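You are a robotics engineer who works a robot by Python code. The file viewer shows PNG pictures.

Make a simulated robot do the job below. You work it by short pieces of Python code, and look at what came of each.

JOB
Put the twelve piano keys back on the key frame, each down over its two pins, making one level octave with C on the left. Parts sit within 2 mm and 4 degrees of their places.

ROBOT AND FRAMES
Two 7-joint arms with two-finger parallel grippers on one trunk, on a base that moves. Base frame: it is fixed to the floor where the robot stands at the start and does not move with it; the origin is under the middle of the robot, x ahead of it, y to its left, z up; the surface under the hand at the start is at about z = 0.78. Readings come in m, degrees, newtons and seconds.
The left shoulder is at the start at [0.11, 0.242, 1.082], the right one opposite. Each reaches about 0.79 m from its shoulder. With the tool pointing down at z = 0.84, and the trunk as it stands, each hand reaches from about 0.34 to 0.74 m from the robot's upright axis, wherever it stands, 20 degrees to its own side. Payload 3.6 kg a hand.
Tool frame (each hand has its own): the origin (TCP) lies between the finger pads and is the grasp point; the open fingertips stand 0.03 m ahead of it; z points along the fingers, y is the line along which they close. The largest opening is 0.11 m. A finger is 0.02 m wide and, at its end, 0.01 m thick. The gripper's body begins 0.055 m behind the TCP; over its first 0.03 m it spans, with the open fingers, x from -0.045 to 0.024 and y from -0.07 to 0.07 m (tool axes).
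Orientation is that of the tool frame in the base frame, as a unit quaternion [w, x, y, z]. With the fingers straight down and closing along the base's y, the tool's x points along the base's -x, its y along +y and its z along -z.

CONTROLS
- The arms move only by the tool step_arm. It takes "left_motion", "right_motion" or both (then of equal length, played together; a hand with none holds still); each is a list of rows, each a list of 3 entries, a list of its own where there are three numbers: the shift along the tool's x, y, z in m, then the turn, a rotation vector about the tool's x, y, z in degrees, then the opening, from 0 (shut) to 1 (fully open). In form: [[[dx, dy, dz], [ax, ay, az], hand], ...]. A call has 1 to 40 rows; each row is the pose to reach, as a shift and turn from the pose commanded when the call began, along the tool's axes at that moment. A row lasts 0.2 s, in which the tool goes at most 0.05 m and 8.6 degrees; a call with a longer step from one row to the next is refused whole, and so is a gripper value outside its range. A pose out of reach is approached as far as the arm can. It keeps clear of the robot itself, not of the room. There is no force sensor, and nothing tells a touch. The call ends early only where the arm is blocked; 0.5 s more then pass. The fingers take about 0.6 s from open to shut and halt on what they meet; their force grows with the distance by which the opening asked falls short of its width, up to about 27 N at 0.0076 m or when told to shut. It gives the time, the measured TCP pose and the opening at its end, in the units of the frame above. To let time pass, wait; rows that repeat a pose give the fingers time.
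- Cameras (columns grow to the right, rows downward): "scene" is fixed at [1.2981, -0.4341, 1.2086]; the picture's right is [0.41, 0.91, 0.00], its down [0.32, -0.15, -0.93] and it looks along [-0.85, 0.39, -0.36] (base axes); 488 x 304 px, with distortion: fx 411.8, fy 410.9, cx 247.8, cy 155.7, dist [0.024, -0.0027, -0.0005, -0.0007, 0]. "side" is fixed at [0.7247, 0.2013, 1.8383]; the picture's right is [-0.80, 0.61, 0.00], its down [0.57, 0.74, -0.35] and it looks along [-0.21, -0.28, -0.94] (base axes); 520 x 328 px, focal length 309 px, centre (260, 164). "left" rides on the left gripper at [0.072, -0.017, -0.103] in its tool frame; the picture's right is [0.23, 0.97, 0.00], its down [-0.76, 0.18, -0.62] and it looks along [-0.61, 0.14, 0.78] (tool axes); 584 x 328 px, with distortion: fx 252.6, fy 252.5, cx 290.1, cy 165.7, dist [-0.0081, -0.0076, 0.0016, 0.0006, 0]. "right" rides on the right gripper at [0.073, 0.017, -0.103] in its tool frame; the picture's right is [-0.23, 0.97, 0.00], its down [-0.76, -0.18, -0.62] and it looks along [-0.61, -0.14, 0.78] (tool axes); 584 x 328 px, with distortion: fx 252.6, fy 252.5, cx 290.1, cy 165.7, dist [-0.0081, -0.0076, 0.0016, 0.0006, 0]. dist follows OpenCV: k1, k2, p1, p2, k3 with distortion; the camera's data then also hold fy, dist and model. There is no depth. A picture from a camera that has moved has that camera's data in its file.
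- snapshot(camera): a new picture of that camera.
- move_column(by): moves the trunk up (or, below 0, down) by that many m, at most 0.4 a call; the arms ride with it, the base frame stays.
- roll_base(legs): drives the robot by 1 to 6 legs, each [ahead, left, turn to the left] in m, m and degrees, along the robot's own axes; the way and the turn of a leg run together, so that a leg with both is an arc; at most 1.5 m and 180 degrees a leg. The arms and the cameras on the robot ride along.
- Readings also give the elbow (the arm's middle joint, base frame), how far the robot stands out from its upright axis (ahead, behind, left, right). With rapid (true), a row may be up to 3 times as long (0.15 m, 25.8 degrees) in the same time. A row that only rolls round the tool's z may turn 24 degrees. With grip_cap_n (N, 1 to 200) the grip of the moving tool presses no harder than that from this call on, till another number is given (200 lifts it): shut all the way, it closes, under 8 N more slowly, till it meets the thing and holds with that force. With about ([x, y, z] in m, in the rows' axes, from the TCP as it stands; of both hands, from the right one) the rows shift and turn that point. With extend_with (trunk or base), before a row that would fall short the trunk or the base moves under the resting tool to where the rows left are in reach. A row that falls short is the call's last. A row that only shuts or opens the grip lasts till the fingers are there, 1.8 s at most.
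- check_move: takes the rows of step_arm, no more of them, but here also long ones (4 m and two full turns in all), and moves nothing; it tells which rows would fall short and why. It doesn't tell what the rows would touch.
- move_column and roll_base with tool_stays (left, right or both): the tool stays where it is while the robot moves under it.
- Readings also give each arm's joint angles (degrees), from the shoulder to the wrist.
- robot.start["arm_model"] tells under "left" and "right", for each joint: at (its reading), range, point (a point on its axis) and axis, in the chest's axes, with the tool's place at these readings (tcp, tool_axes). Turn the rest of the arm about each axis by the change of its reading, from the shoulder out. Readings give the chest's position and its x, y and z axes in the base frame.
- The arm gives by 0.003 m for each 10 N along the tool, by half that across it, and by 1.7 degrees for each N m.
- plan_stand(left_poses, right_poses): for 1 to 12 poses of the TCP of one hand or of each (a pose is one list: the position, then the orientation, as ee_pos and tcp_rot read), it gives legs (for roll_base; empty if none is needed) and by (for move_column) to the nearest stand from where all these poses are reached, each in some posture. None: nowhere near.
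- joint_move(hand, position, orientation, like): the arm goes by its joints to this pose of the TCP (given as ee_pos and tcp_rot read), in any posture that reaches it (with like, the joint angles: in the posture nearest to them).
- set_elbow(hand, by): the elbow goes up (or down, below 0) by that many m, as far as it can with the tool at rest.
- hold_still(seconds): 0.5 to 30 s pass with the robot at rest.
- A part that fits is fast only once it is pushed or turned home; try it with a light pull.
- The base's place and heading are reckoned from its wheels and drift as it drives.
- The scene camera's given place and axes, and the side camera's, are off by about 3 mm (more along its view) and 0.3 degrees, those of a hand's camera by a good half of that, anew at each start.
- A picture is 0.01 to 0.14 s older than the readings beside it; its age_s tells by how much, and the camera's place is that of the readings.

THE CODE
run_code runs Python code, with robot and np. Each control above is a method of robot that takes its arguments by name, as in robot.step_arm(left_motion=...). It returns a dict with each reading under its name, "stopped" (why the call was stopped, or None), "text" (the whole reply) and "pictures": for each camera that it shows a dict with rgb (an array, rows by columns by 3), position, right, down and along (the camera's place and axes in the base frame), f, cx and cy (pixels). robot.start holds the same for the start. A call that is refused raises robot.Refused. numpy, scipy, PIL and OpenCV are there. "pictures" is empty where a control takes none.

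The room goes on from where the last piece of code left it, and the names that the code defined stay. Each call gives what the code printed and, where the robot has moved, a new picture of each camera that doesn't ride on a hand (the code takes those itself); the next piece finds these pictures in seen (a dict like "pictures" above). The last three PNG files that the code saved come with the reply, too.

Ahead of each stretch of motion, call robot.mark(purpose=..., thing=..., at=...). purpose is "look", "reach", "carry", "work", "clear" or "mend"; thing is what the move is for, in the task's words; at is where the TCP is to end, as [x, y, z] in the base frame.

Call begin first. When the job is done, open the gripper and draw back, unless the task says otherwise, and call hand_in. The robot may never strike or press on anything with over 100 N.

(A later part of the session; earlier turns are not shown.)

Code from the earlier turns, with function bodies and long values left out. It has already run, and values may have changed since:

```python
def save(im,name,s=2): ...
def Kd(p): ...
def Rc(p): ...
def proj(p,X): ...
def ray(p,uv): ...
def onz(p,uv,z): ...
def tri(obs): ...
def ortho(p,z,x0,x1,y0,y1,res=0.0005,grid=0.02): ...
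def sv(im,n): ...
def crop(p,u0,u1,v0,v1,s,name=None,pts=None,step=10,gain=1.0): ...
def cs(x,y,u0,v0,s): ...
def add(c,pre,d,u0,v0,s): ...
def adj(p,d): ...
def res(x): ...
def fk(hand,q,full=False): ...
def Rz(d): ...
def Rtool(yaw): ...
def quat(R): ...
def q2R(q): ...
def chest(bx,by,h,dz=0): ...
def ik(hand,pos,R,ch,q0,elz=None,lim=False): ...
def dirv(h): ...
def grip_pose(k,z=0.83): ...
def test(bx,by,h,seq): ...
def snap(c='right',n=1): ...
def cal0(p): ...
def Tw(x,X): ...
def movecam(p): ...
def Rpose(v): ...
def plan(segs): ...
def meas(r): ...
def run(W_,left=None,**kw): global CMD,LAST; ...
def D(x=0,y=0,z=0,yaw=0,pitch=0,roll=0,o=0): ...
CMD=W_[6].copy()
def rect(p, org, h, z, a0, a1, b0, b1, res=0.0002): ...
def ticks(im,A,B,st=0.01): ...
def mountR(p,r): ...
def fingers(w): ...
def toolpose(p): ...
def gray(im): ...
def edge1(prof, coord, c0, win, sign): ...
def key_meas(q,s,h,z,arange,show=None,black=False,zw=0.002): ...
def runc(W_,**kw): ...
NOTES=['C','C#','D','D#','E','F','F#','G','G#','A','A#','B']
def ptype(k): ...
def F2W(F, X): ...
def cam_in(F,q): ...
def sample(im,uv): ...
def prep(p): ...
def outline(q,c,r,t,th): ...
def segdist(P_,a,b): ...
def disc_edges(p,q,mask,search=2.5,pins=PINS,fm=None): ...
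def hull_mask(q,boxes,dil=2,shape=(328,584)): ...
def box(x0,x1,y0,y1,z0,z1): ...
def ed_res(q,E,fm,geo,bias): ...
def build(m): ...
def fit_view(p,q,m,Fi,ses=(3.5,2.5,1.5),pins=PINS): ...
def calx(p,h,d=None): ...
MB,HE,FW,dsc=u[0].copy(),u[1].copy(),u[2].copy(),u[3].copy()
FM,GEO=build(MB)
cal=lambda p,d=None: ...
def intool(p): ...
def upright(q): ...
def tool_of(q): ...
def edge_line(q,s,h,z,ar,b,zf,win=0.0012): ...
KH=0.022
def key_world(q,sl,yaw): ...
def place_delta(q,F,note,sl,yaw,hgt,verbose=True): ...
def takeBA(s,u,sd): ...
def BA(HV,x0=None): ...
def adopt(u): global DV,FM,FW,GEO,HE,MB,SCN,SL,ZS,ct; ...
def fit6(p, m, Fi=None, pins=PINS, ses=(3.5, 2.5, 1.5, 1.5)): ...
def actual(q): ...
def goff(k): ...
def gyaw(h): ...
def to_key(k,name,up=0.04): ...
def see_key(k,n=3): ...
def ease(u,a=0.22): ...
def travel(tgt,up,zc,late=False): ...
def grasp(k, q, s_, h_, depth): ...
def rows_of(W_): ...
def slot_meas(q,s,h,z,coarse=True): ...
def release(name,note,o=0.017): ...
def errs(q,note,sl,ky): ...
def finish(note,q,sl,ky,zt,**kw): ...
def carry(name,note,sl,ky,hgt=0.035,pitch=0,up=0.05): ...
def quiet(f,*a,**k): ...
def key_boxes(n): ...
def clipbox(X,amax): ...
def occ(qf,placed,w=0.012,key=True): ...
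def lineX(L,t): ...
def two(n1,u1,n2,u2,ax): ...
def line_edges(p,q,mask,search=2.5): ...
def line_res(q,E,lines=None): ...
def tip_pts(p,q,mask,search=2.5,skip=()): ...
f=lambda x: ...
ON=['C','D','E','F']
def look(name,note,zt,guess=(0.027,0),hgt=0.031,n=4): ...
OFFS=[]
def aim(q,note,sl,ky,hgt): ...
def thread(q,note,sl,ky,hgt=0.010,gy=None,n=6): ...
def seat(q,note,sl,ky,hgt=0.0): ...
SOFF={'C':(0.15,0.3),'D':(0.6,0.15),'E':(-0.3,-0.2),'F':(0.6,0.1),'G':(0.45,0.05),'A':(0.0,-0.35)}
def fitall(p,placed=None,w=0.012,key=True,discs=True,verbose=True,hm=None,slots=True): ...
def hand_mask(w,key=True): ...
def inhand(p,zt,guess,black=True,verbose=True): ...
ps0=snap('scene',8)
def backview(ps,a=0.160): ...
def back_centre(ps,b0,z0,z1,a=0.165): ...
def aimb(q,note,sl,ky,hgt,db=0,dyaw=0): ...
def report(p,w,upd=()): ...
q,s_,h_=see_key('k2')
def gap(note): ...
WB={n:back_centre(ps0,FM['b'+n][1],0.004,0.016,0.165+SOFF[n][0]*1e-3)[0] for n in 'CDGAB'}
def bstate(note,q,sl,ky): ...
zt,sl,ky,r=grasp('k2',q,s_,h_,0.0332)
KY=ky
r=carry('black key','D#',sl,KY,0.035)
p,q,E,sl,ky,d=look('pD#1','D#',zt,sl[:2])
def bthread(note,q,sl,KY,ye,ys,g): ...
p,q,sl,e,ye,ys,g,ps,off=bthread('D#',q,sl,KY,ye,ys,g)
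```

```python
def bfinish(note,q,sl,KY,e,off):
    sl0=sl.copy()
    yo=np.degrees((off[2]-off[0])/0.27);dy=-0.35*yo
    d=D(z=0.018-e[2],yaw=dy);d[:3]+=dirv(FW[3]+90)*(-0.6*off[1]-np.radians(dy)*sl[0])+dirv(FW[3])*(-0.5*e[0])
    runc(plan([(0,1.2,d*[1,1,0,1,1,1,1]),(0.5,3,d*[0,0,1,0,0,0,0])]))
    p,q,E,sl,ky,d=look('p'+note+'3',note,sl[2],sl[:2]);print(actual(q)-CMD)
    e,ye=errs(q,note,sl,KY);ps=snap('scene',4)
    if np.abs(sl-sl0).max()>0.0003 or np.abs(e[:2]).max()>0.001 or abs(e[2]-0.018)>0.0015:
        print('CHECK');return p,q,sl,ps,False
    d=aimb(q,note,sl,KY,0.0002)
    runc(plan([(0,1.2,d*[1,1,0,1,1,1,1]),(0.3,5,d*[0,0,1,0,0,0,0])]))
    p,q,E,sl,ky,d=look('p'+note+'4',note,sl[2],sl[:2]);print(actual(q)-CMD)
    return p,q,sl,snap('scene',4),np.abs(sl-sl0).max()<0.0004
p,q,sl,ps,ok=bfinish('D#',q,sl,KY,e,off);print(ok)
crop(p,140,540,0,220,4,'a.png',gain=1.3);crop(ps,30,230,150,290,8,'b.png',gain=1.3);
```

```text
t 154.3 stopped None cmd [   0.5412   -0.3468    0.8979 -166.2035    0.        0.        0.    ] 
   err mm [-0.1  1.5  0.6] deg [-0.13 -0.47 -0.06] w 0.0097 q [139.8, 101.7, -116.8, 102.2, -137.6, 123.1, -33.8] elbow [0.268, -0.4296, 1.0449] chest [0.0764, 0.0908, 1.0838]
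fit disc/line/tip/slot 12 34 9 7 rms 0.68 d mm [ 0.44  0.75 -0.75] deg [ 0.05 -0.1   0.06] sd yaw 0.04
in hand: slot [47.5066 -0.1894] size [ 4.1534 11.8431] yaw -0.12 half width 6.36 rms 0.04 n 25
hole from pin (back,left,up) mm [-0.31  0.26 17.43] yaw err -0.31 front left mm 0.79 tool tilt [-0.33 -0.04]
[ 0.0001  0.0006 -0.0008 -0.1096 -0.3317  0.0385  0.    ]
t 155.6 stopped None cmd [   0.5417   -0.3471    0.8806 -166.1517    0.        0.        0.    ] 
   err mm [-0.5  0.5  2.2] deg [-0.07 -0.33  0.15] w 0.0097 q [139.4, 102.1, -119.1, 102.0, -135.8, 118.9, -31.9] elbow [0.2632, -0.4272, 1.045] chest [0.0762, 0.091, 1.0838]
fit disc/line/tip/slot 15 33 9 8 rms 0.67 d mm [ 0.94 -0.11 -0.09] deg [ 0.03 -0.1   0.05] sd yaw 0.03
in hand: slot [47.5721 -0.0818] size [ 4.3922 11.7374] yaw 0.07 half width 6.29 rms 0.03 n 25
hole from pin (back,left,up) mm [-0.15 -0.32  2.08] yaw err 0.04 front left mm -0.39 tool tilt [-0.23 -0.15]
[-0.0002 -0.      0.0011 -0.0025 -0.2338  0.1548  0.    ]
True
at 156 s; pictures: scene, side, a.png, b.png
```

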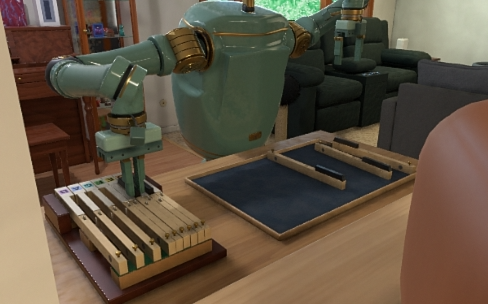

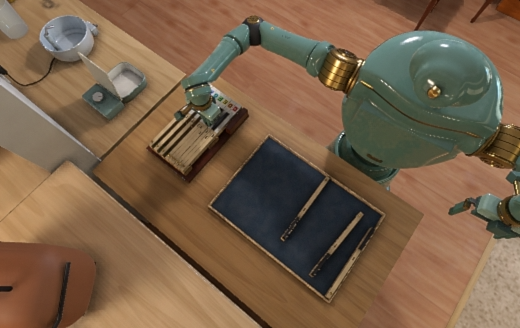

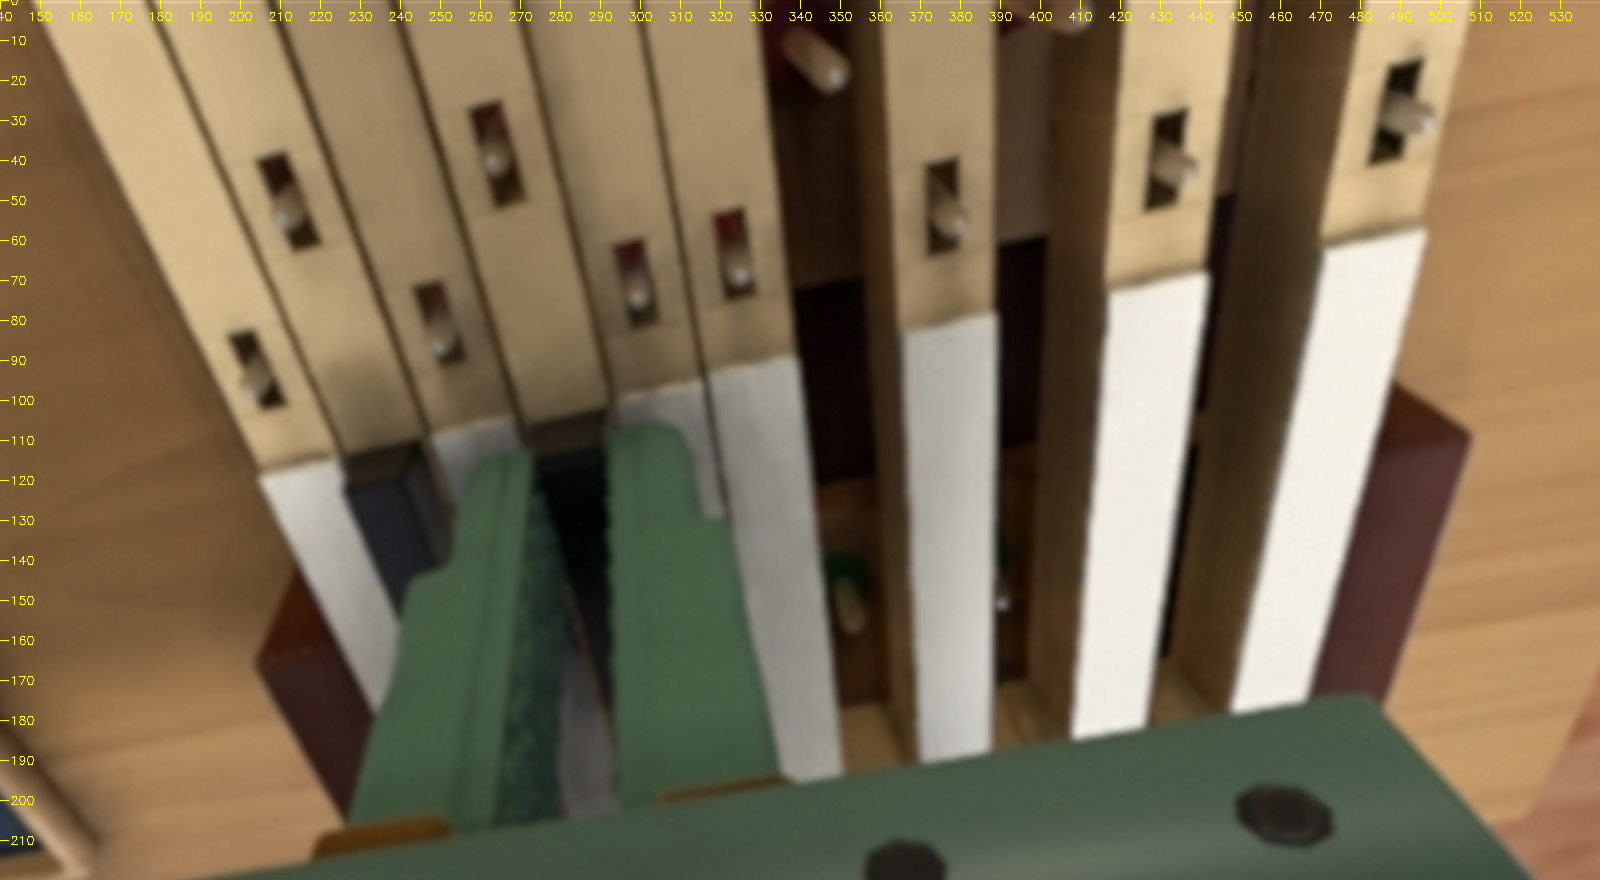

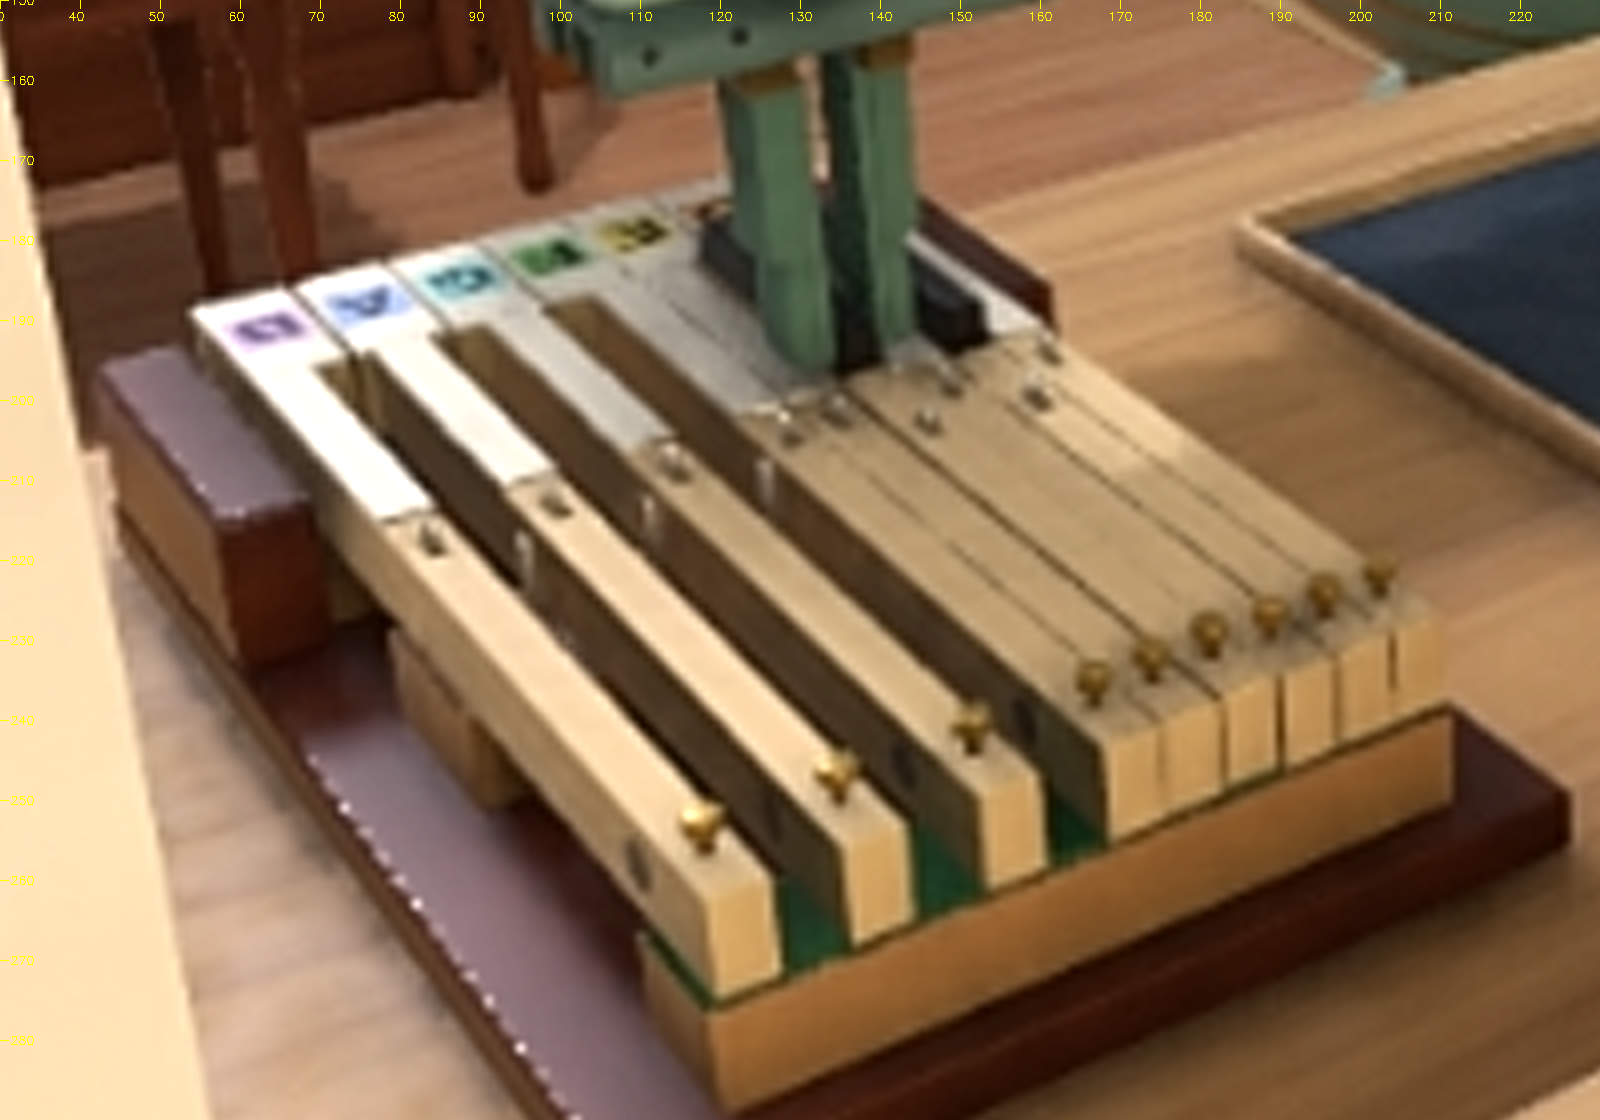

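```python
p=release('black key','D#',0.016);ON.append('D#');report(p,0.016,['D#'])
ps=snap('scene',6)
crop(p,140,540,0,220,4,'b.png',gain=1.3);sv(backview(ps,0.165),'c.png')
```

```text
t 156.2 stopped None cmd [   0.5417   -0.3471    0.8806 -166.1517    0.        0.        0.016 ] 
   err mm [-0.4 -0.2  1. ] deg [-0.07 -0.33  0.15] w 0.0157 q [139.4, 102.0, -119.2, 101.9, -135.7, 118.7, -31.9] elbow [0.2632, -0.4272, 1.045] chest [0.0763, 0.0908, 1.0838]
slots from pins {'C': [0.2, 0.41], 'D': [0.59, 0.15], 'E': [-0.28, -0.13], 'F': [0.62, 0.11], 'G': [0.47, 0.31], 'A': [0.01, 0.02], 'B': [-0.28, -0.03], 'C#': [0.33, 0.39], 'D#': [-0.28, 0.09]}
at 156 s; pictures: scene, side, b.png, c.png
```

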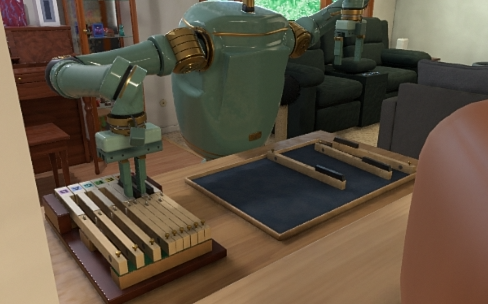

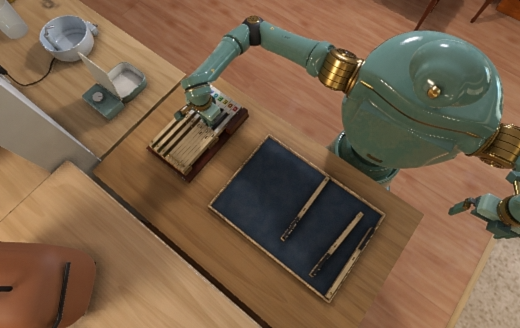

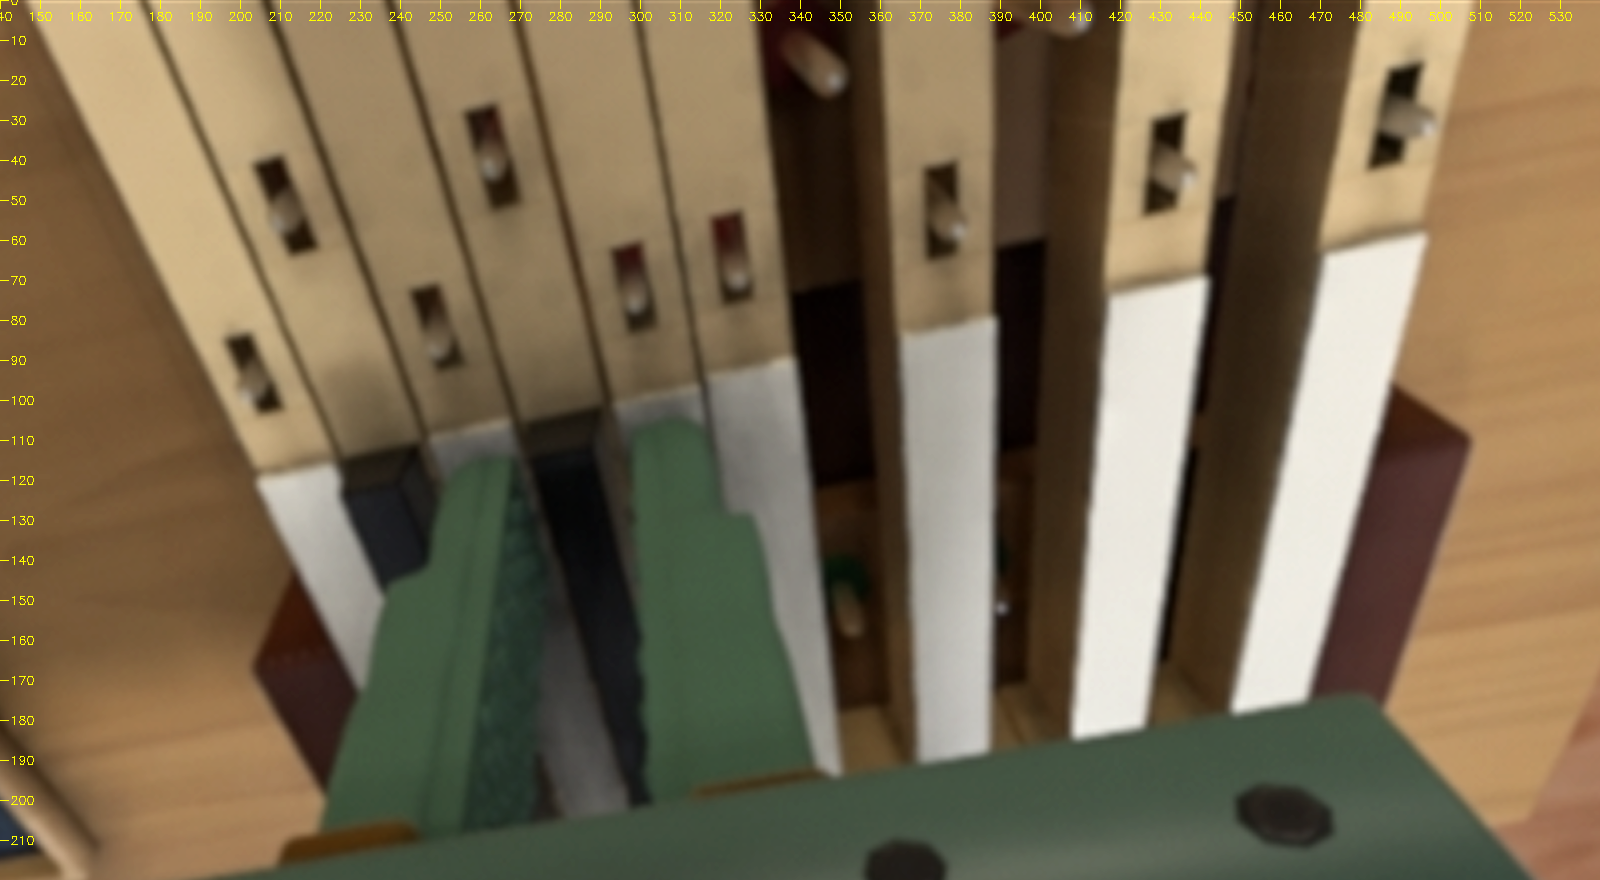

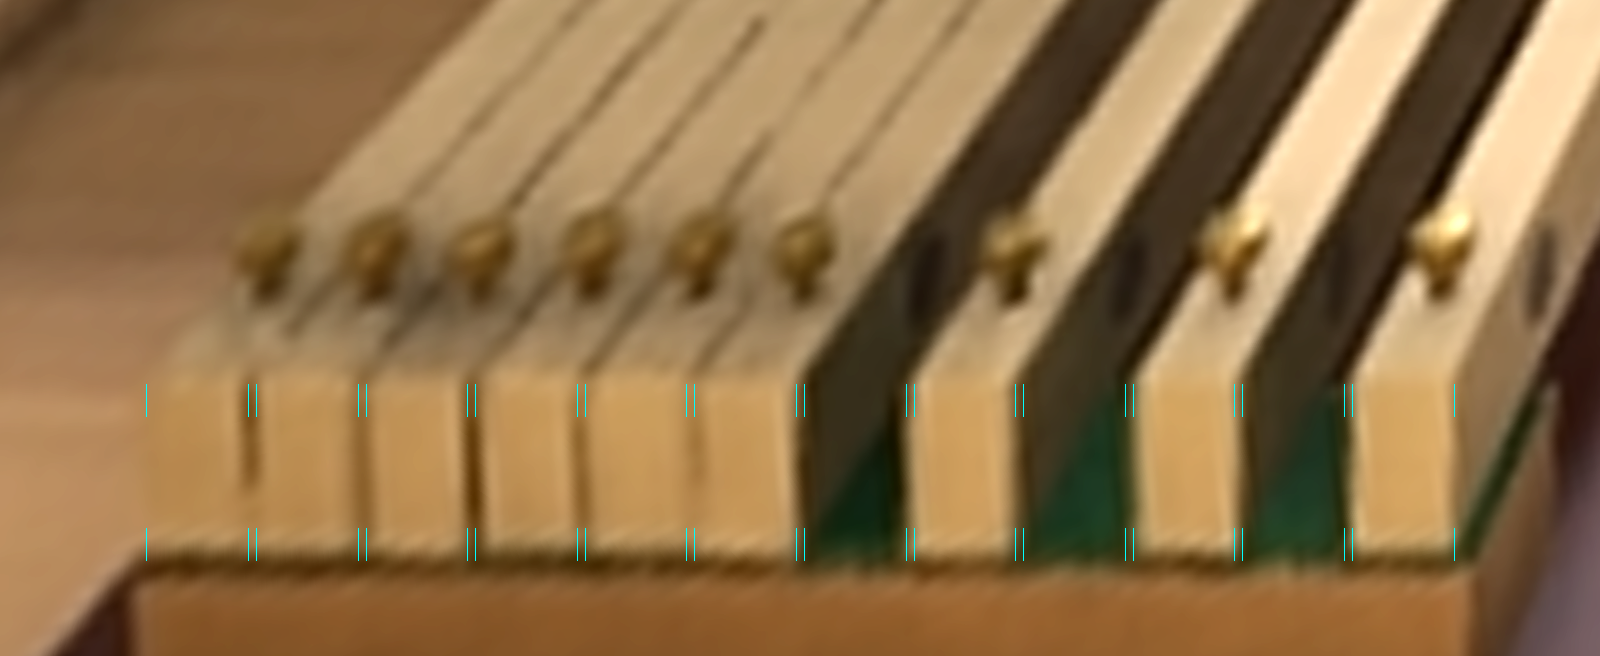

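```python
SOFF['G']=(0.48,0.28);SOFF['A']=(0.0,0.0)
r=to_key('k3','black key',0.035)
q,s_,h_=see_key('k3')
```

```text
t 163.0 stopped None cmd [ 0.5177  0.1118  0.872  13.8163  0.      0.      0.02  ] 
   err mm [ 0.6  0.6 -0.8] deg [-0.04  0.14  0.21] w 0.0198 q [118.2, 31.5, -112.3, 103.1, -106.8, 87.0, -130.4] elbow [0.4847, -0.1638, 1.1432] chest [0.0724, 0.0893, 1.0897]
slot [0.4694 0.0998] size 4.13 x 11.79 stick width 14.40 centre off -0.69 h 193.85 rms 0.06 n 13
vs earlier [-0.7 -0.3] 0.03
at 163 s; pictures: scene, side, a.png
```

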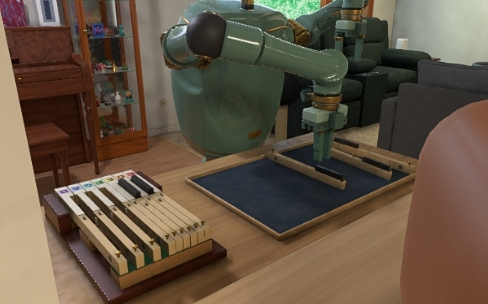

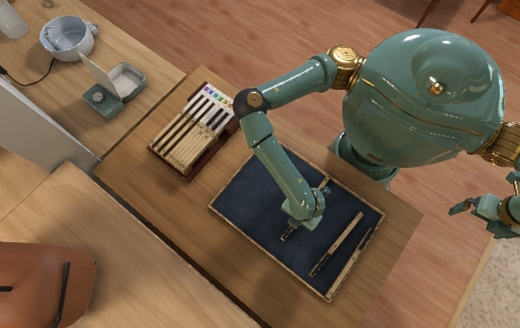

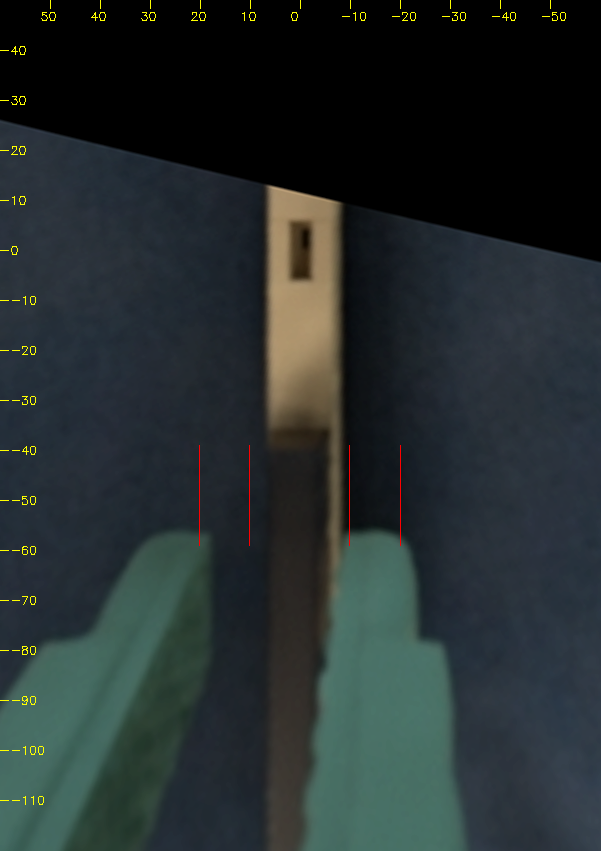

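```python
HOFF=D(-0.0002,0.0005,-0.0005,0.12)
def bcarry(k,note,q,s_,h_):
    zt,sl,ky,r=grasp(k,q,s_,h_,0.0332)
    assert 0.008<r['right_width']<0.011 and abs(sl[1])<0.001
    KY=ky
    carry('black key',note,sl,KY,0.035)
    p,q,E,sl,ky,d=look('p'+note+'1',note,zt,sl[:2]);print(actual(q)-CMD)
    e,ye,ys,g,ps=bstate(note,q,sl,KY)
    crop(p,100,500,0,220,4,'a.png',pts=[e[2] for e in E],gain=1.3);sv(backview(ps,0.165),'b.png')
    return q,sl,KY,e,ye,ys,g
q,sl,KY,e,ye,ys,g=bcarry('k3','F#',q,s_,h_)
```

```text
t 164.8 stopped None cmd [ 0.5164  0.1112  0.8405 13.9199  0.      0.      0.    ] 
   err mm [-0.8  0.7  0.7] deg [-0.25  0.25  0.2 ] w 0.0096 q [114.7, 31.1, -113.4, 102.8, -109.1, 84.0, -128.1] elbow [0.4864, -0.158, 1.1245] chest [0.0722, 0.0892, 1.0897]
z cmd/cam/read 0.8404599444246827 0.8408268848476623 0.8412 zt -0.03370207818599302 width 0.0096
in hand: slot [48.1378 -0.18  ] size [ 4.2246 11.6929] yaw 0.08 half width 6.41 rms 0.02 n 24
t 171.7 stopped None cmd [   0.5508   -0.387     0.9149 -166.3259    0.        0.        0.    ] 
   err mm [ 0.4 -0.9 -1.5] deg [0.22 0.01 0.11] w 0.0096 q [139.9, 101.0, -113.2, 93.5, -140.9, 127.3, -45.1] elbow [0.2708, -0.4255, 1.0516] chest [0.0762, 0.0902, 1.0824]
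fit disc/line/tip/slot 24 74 6 8 rms 0.64 d mm [ 0.89 -0.6  -0.83] deg [-0.08 -0.08  0.05] sd yaw 0.03
in hand: slot [48.0493 -0.2564] size [ 4.0705 11.7655] yaw -0.07 half width 6.29 rms 0.08 n 22
hole from pin (back,left,up) mm [ 1.09 -0.81 34.81] yaw err -0.04 front left mm -0.73 tool tilt [-0.06 -0.12]
[ 0.0012 -0.0001 -0.0006  0.2215 -0.0604  0.1155  0.    ]
hole [ 1.09 -0.81 34.81] yaw hand 0.10 scene 0.12 back -0.50 w 12.7 gap centre f/m/b [0.27 0.19 0.07] room [0.96 0.91 0.83]
at 172 s; pictures: scene, side, a.png, b.png
```

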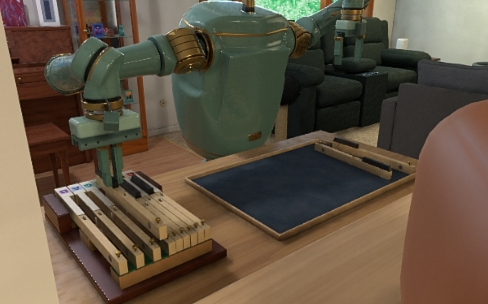

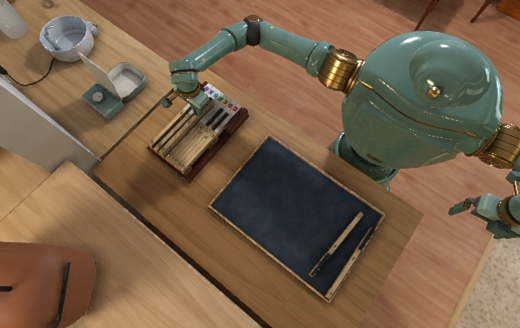

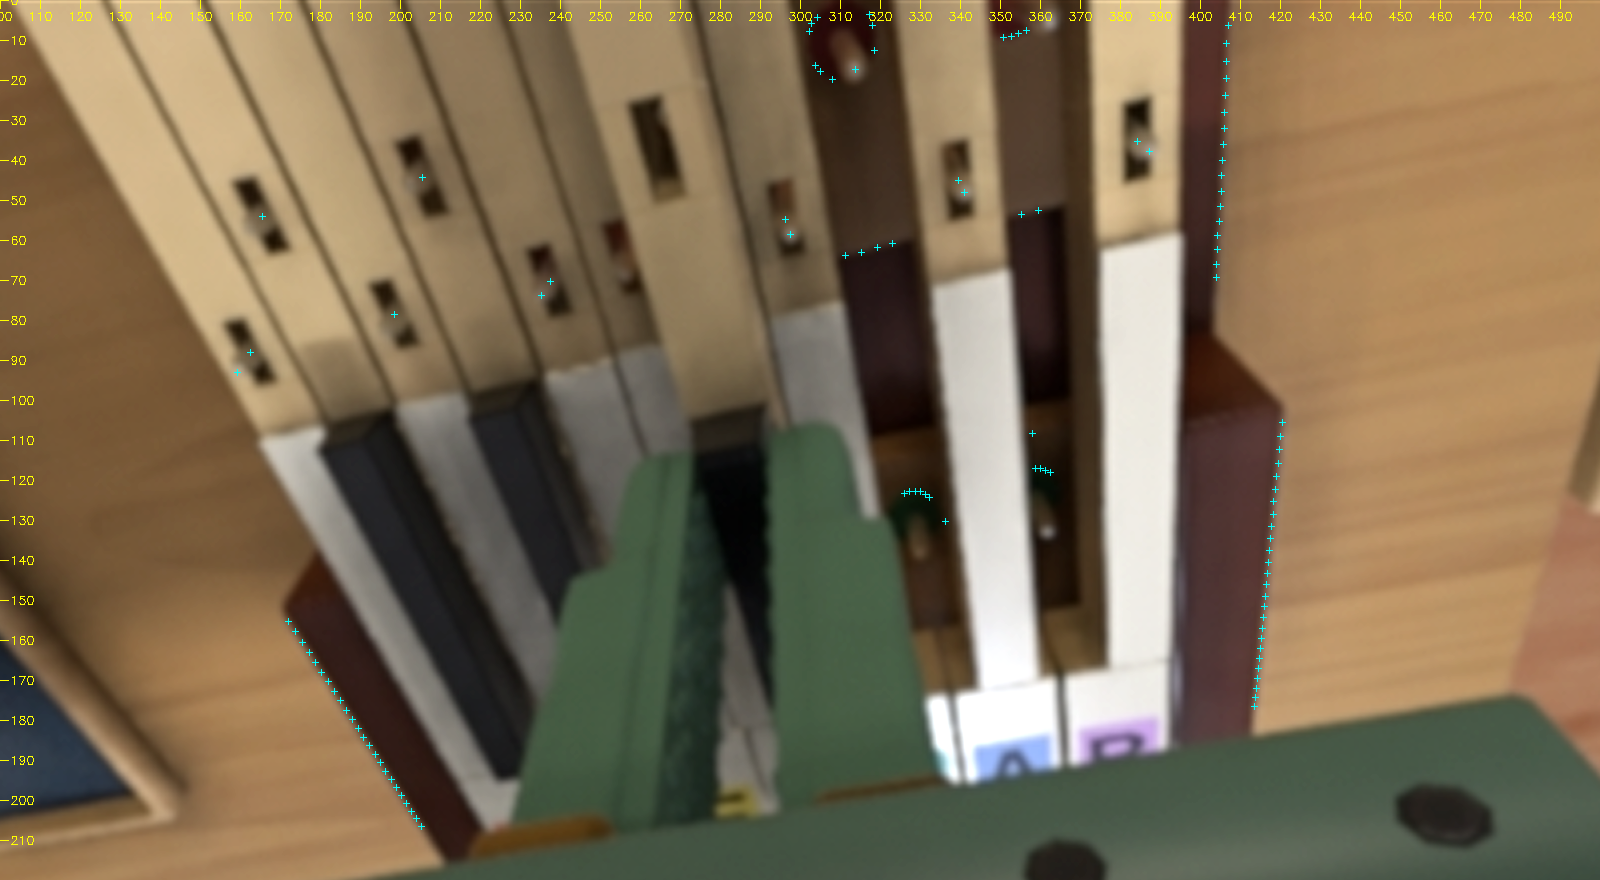

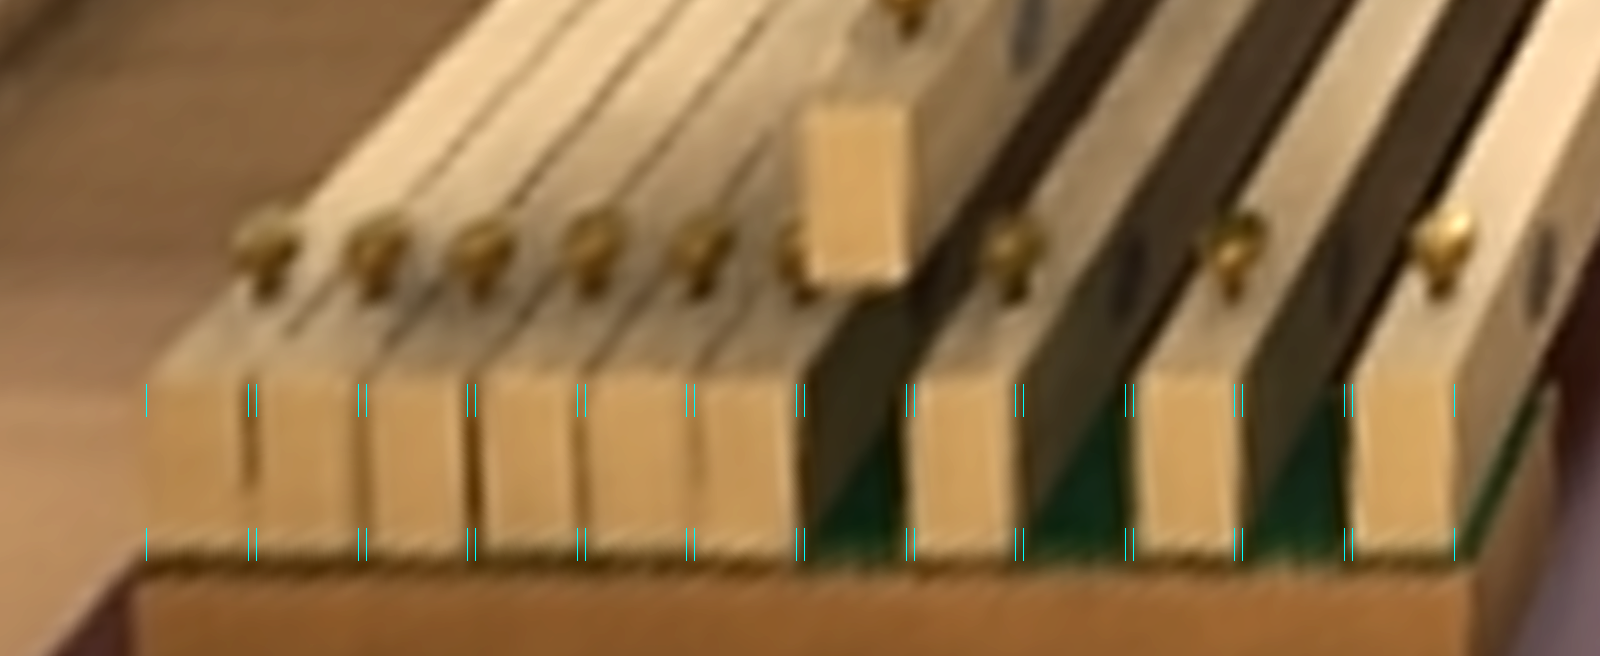

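```python
p,q,sl,e,ye,ys,g,ps,off=bthread('F#',q,sl,KY,ye,ys,g)
ok=False
if np.all(np.abs(off)<np.array(g[3])-0.0002) and abs(e[0])<0.001:
    p,q,sl,ps,ok=bfinish('F#',q,sl,KY,e,off)
print(ok)
crop(p,100,500,0,220,4,'a.png',gain=1.3);sv(backview(ps,0.165),'b.png')
```

```text
t 172.8 stopped None cmd [   0.5499   -0.3865    0.9069 -166.3964    0.        0.        0.    ] 
   err mm [-0.5 -0.  -1.4] deg [0.29 0.01 0.11] w 0.0096 q [139.7, 101.6, -114.1, 94.2, -140.1, 125.5, -43.8] elbow [0.2673, -0.4256, 1.0487] chest [0.0761, 0.0903, 1.0824]
fit disc/line/tip/slot 22 70 7 8 rms 0.64 d mm [ 0.    0.32 -1.36] deg [ 0.09 -0.01  0.04] sd yaw 0.03
in hand: slot [48.0526 -0.2685] size [ 4.0694 11.7479] yaw -0.06 half width 6.33 rms 0.08 n 24
hole from pin (back,left,up) mm [-0.67  0.27 27.06] yaw err -0.02 front left mm 0.30 tool tilt [-0.04 -0.05]
[ 0.0001  0.     -0.0004  0.311  -0.0427  0.0487  0.    ]
hole [-0.67  0.27 27.06] yaw hand 0.12 scene -0.07 back 0.09 w 12.3 gap centre f/m/b [0.27 0.19 0.07] room [0.96 0.91 0.83]
off gap centre f/m/b mm [-0.1   0.08  0.31]
t 173.6 stopped None cmd [   0.5503   -0.3864    0.8978 -166.4264    0.        0.        0.    ] 
   err mm [-0.8  1.6  0.6] deg [0.21 0.01 0.11] w 0.0096 q [139.7, 101.8, -115.7, 94.2, -138.7, 123.0, -42.3] elbow [0.2674, -0.4319, 1.0487] chest [0.0762, 0.0902, 1.0824]
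fit disc/line/tip/slot 28 64 9 8 rms 0.80 d mm [ 0.75 -0.58 -1.44] deg [-0.02 -0.07 -0.  ] sd yaw 0.03
in hand: slot [48.0523 -0.349 ] size [ 4.1335 11.7394] yaw -0.14 half width 6.33 rms 0.05 n 24
hole from pin (back,left,up) mm [-0.25  0.28 17.59] yaw err -0.13 front left mm 0.50 tool tilt [-0.09 -0.07]
[ 0.0002  0.0002 -0.0007  0.3134 -0.0939  0.0733  0.    ]
t 174.9 stopped None cmd [   0.5506   -0.3866    0.8804 -166.3645    0.        0.        0.    ] 
   err mm [-0.2 -0.4 -0.7] deg [0.26 0.13 0.1 ] w 0.0096 q [139.5, 102.3, -118.4, 94.1, -136.5, 118.4, -39.8] elbow [0.2652, -0.4275, 1.0439] chest [0.0761, 0.0903, 1.0824]
fit disc/line/tip/slot 41 52 11 9 rms 0.72 d mm [-0.06  0.2   0.21] deg [-0.07  0.02  0.14] sd yaw 0.03
in hand: slot [48.121  -0.2438] size [ 4.5354 11.6886] yaw 0.02 half width 6.27 rms 0.03 n 24
hole from pin (back,left,up) mm [-0.16 -0.21  0.57] yaw err 0.03 front left mm -0.26 tool tilt [ 0.02 -0.07]
[-0.0001 -0.0002 -0.0004  0.2439  0.0166  0.0734  0.    ]
True
at 175 s; pictures: scene, side, a.png, b.png
```

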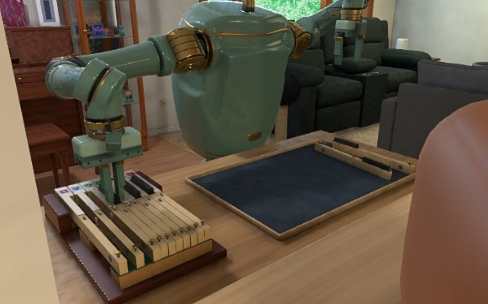

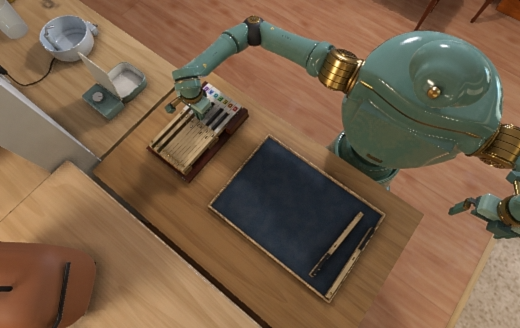

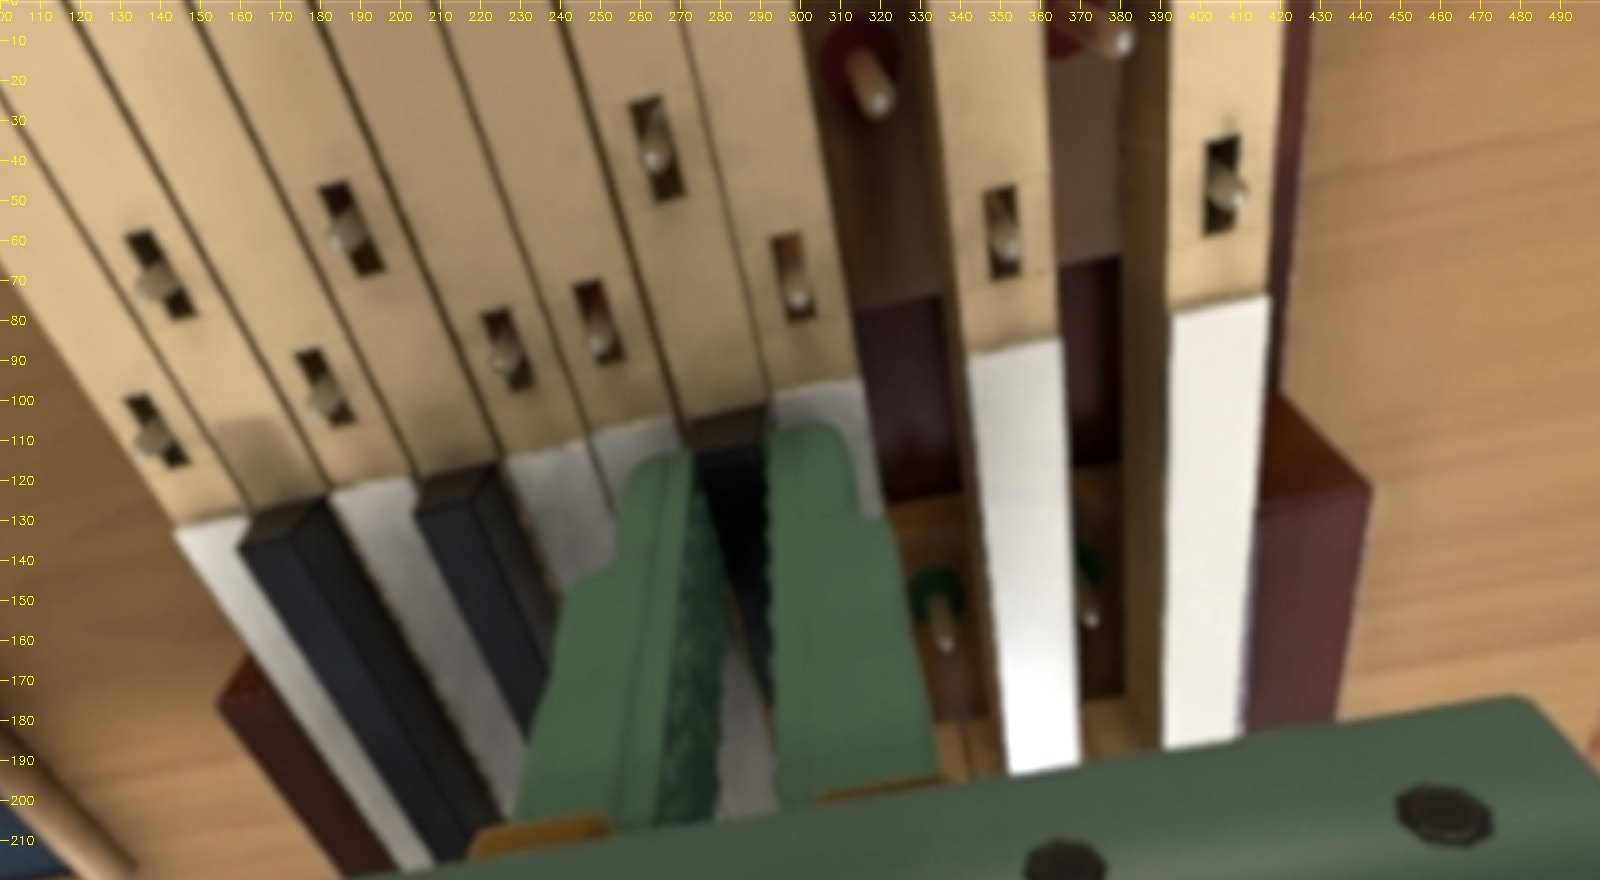

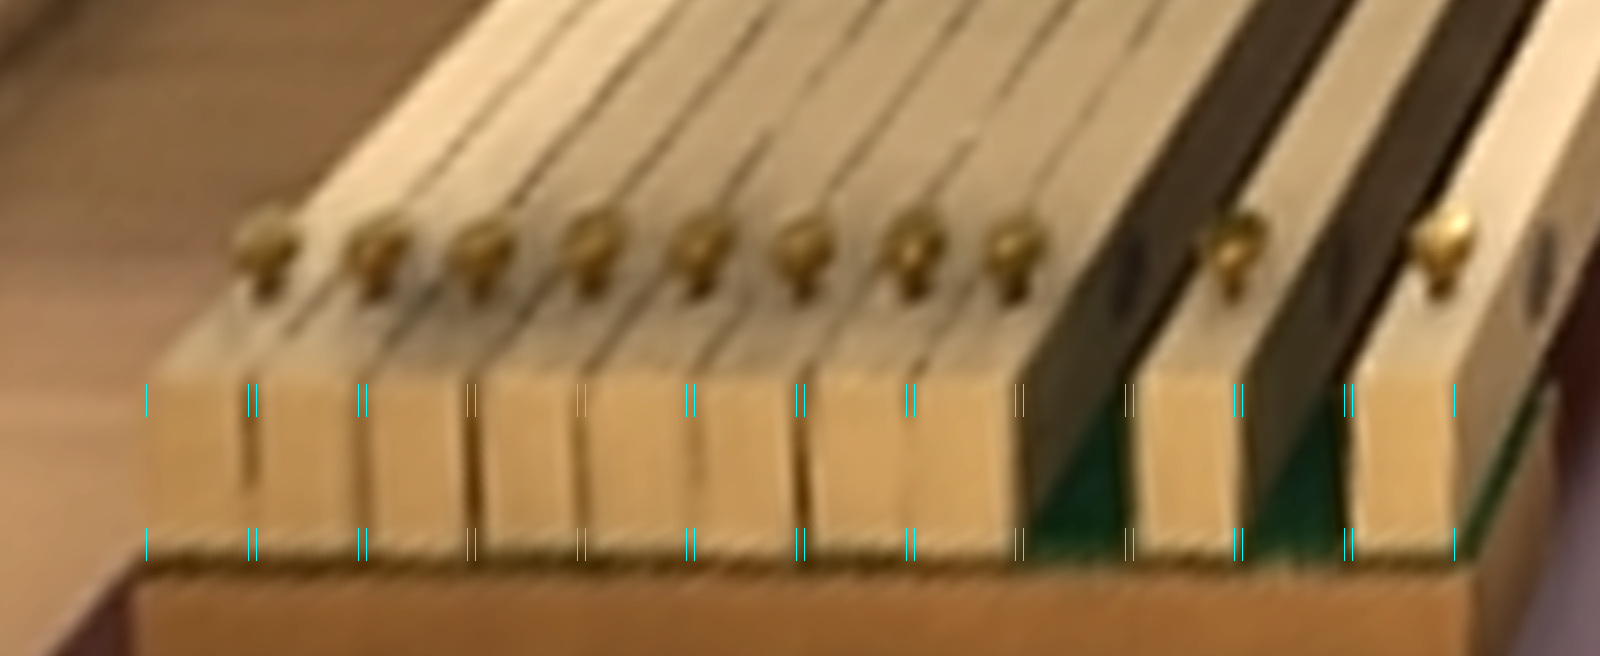

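```python
p=release('black key','F#',0.016);ON.append('F#');report(p,0.016,['F#'])
r=to_key('k4','black key',0.035)
q,s_,h_=see_key('k4')
```

```text
t 175.6 stopped None cmd [   0.5506   -0.3866    0.8804 -166.3645    0.        0.        0.016 ] 
   err mm [-1.9 -0.7 -0.9] deg [0.26 0.13 0.1 ] w 0.0154 q [139.4, 102.4, -118.2, 94.2, -136.6, 118.5, -39.9] elbow [0.2636, -0.4292, 1.0427] chest [0.0761, 0.0903, 1.0824]
slots from pins {'C': [0.22, 0.36], 'D': [0.6, 0.21], 'E': [-0.25, -0.22], 'F': [0.61, 0.1], 'G': [0.49, 0.4], 'A': [-0.0, 0.02], 'B': [-0.31, 0.03], 'C#': [0.29, 0.39], 'D#': [-0.28, 0.07], 'F#': [-0.43, -0.18]}
t 182.1 stopped None cmd [0.5178 0.2591 0.872  9.081  0.     0.     0.02  ] 
   err mm [-0.1 -0.3  0. ] deg [-0.13  0.36  0.2 ] w 0.0204 q [116.0, 4.4, -111.1, 73.2, -98.5, 88.9, -130.1] elbow [0.4649, -0.0196, 1.1317] chest [0.075, 0.0905, 1.0852]
slot [0.469  0.2514] size 4.10 x 11.65 stick width 13.86 centre off -0.52 h 188.94 rms 0.08 n 12
vs earlier [-0.4  0. ] -0.14
at 182 s; pictures: scene, side, a.png
```

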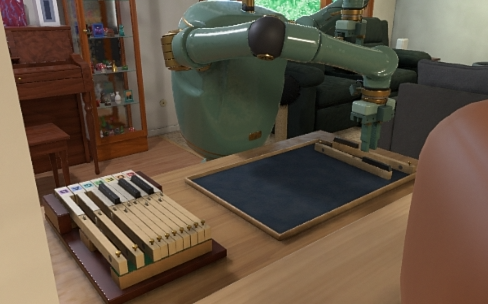

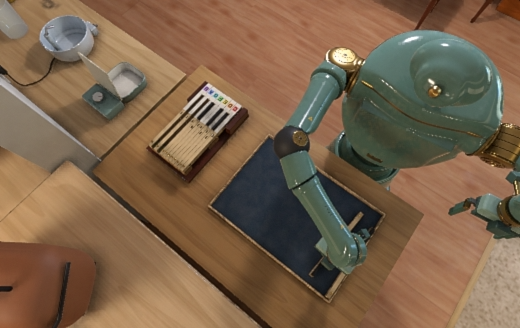

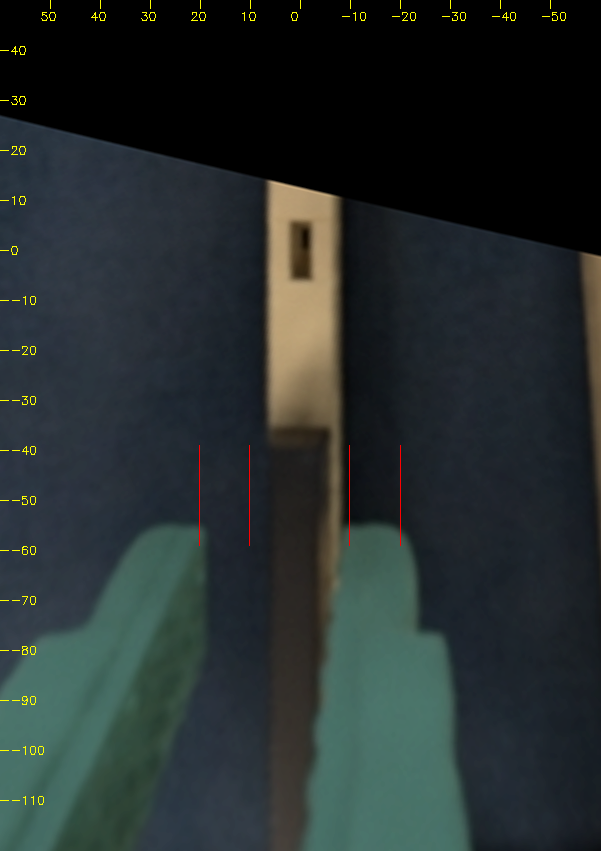

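```python
HOFF=D(0.0,0.0003,-0.0005,0.16);SOFF['G']=(0.49,0.33)
q,sl,KY,e,ye,ys,g=bcarry('k4','G#',q,s_,h_-0.1)
```

```text
t 183.9 stopped None cmd [0.5172 0.2595 0.8407 8.9497 0.     0.     0.    ] 
   err mm [-1.7 -0.8 -1.3] deg [-0.  0.  0.] w 0.0098 q [112.7, 4.0, -112.2, 73.2, -100.2, 85.5, -127.7] elbow [0.4655, -0.0136, 1.1123] chest [0.075, 0.0908, 1.0852]
z cmd/cam/read 0.8406638224282175 0.8420877522935178 0.8394 zt -0.033590326669123094 width 0.0098
in hand: slot [48.0532 -0.0259] size [ 4.245  11.7668] yaw 0.07 half width 6.44 rms 0.03 n 25
t 190.7 stopped None cmd [   0.5573   -0.4136    0.9148 -166.3547    0.        0.        0.    ] 
   err mm [-1.5 -0.2 -0.8] deg [ 0.25 -0.23  0.03] w 0.0098 q [138.9, 100.3, -112.8, 87.5, -140.7, 125.9, -49.7] elbow [0.2732, -0.4254, 1.0534] chest [0.0747, 0.0902, 1.0857]
fit disc/line/tip/slot 15 77 10 9 rms 0.67 d mm [ 0.11 -0.42 -1.74] deg [ 0.02  0.   -0.04] sd yaw 0.03
in hand: slot [47.9766 -0.0855] size [ 4.1094 11.8427] yaw -0.01 half width 6.32 rms 0.06 n 25
hole from pin (back,left,up) mm [-0.7  -0.46 35.03] yaw err -0.04 front left mm -0.40 tool tilt [-0.15 -0.08]
[-0.0003 -0.0003 -0.0003  0.2048 -0.1514  0.0798  0.    ]
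hole [-0.7  -0.46 35.03] yaw hand 0.04 scene 0.12 back -0.17 w 12.4 gap centre f/m/b [ 0.34  0.16 -0.11] room [1.05 1.16 1.35]
at 191 s; pictures: scene, side, a.png, b.png
```

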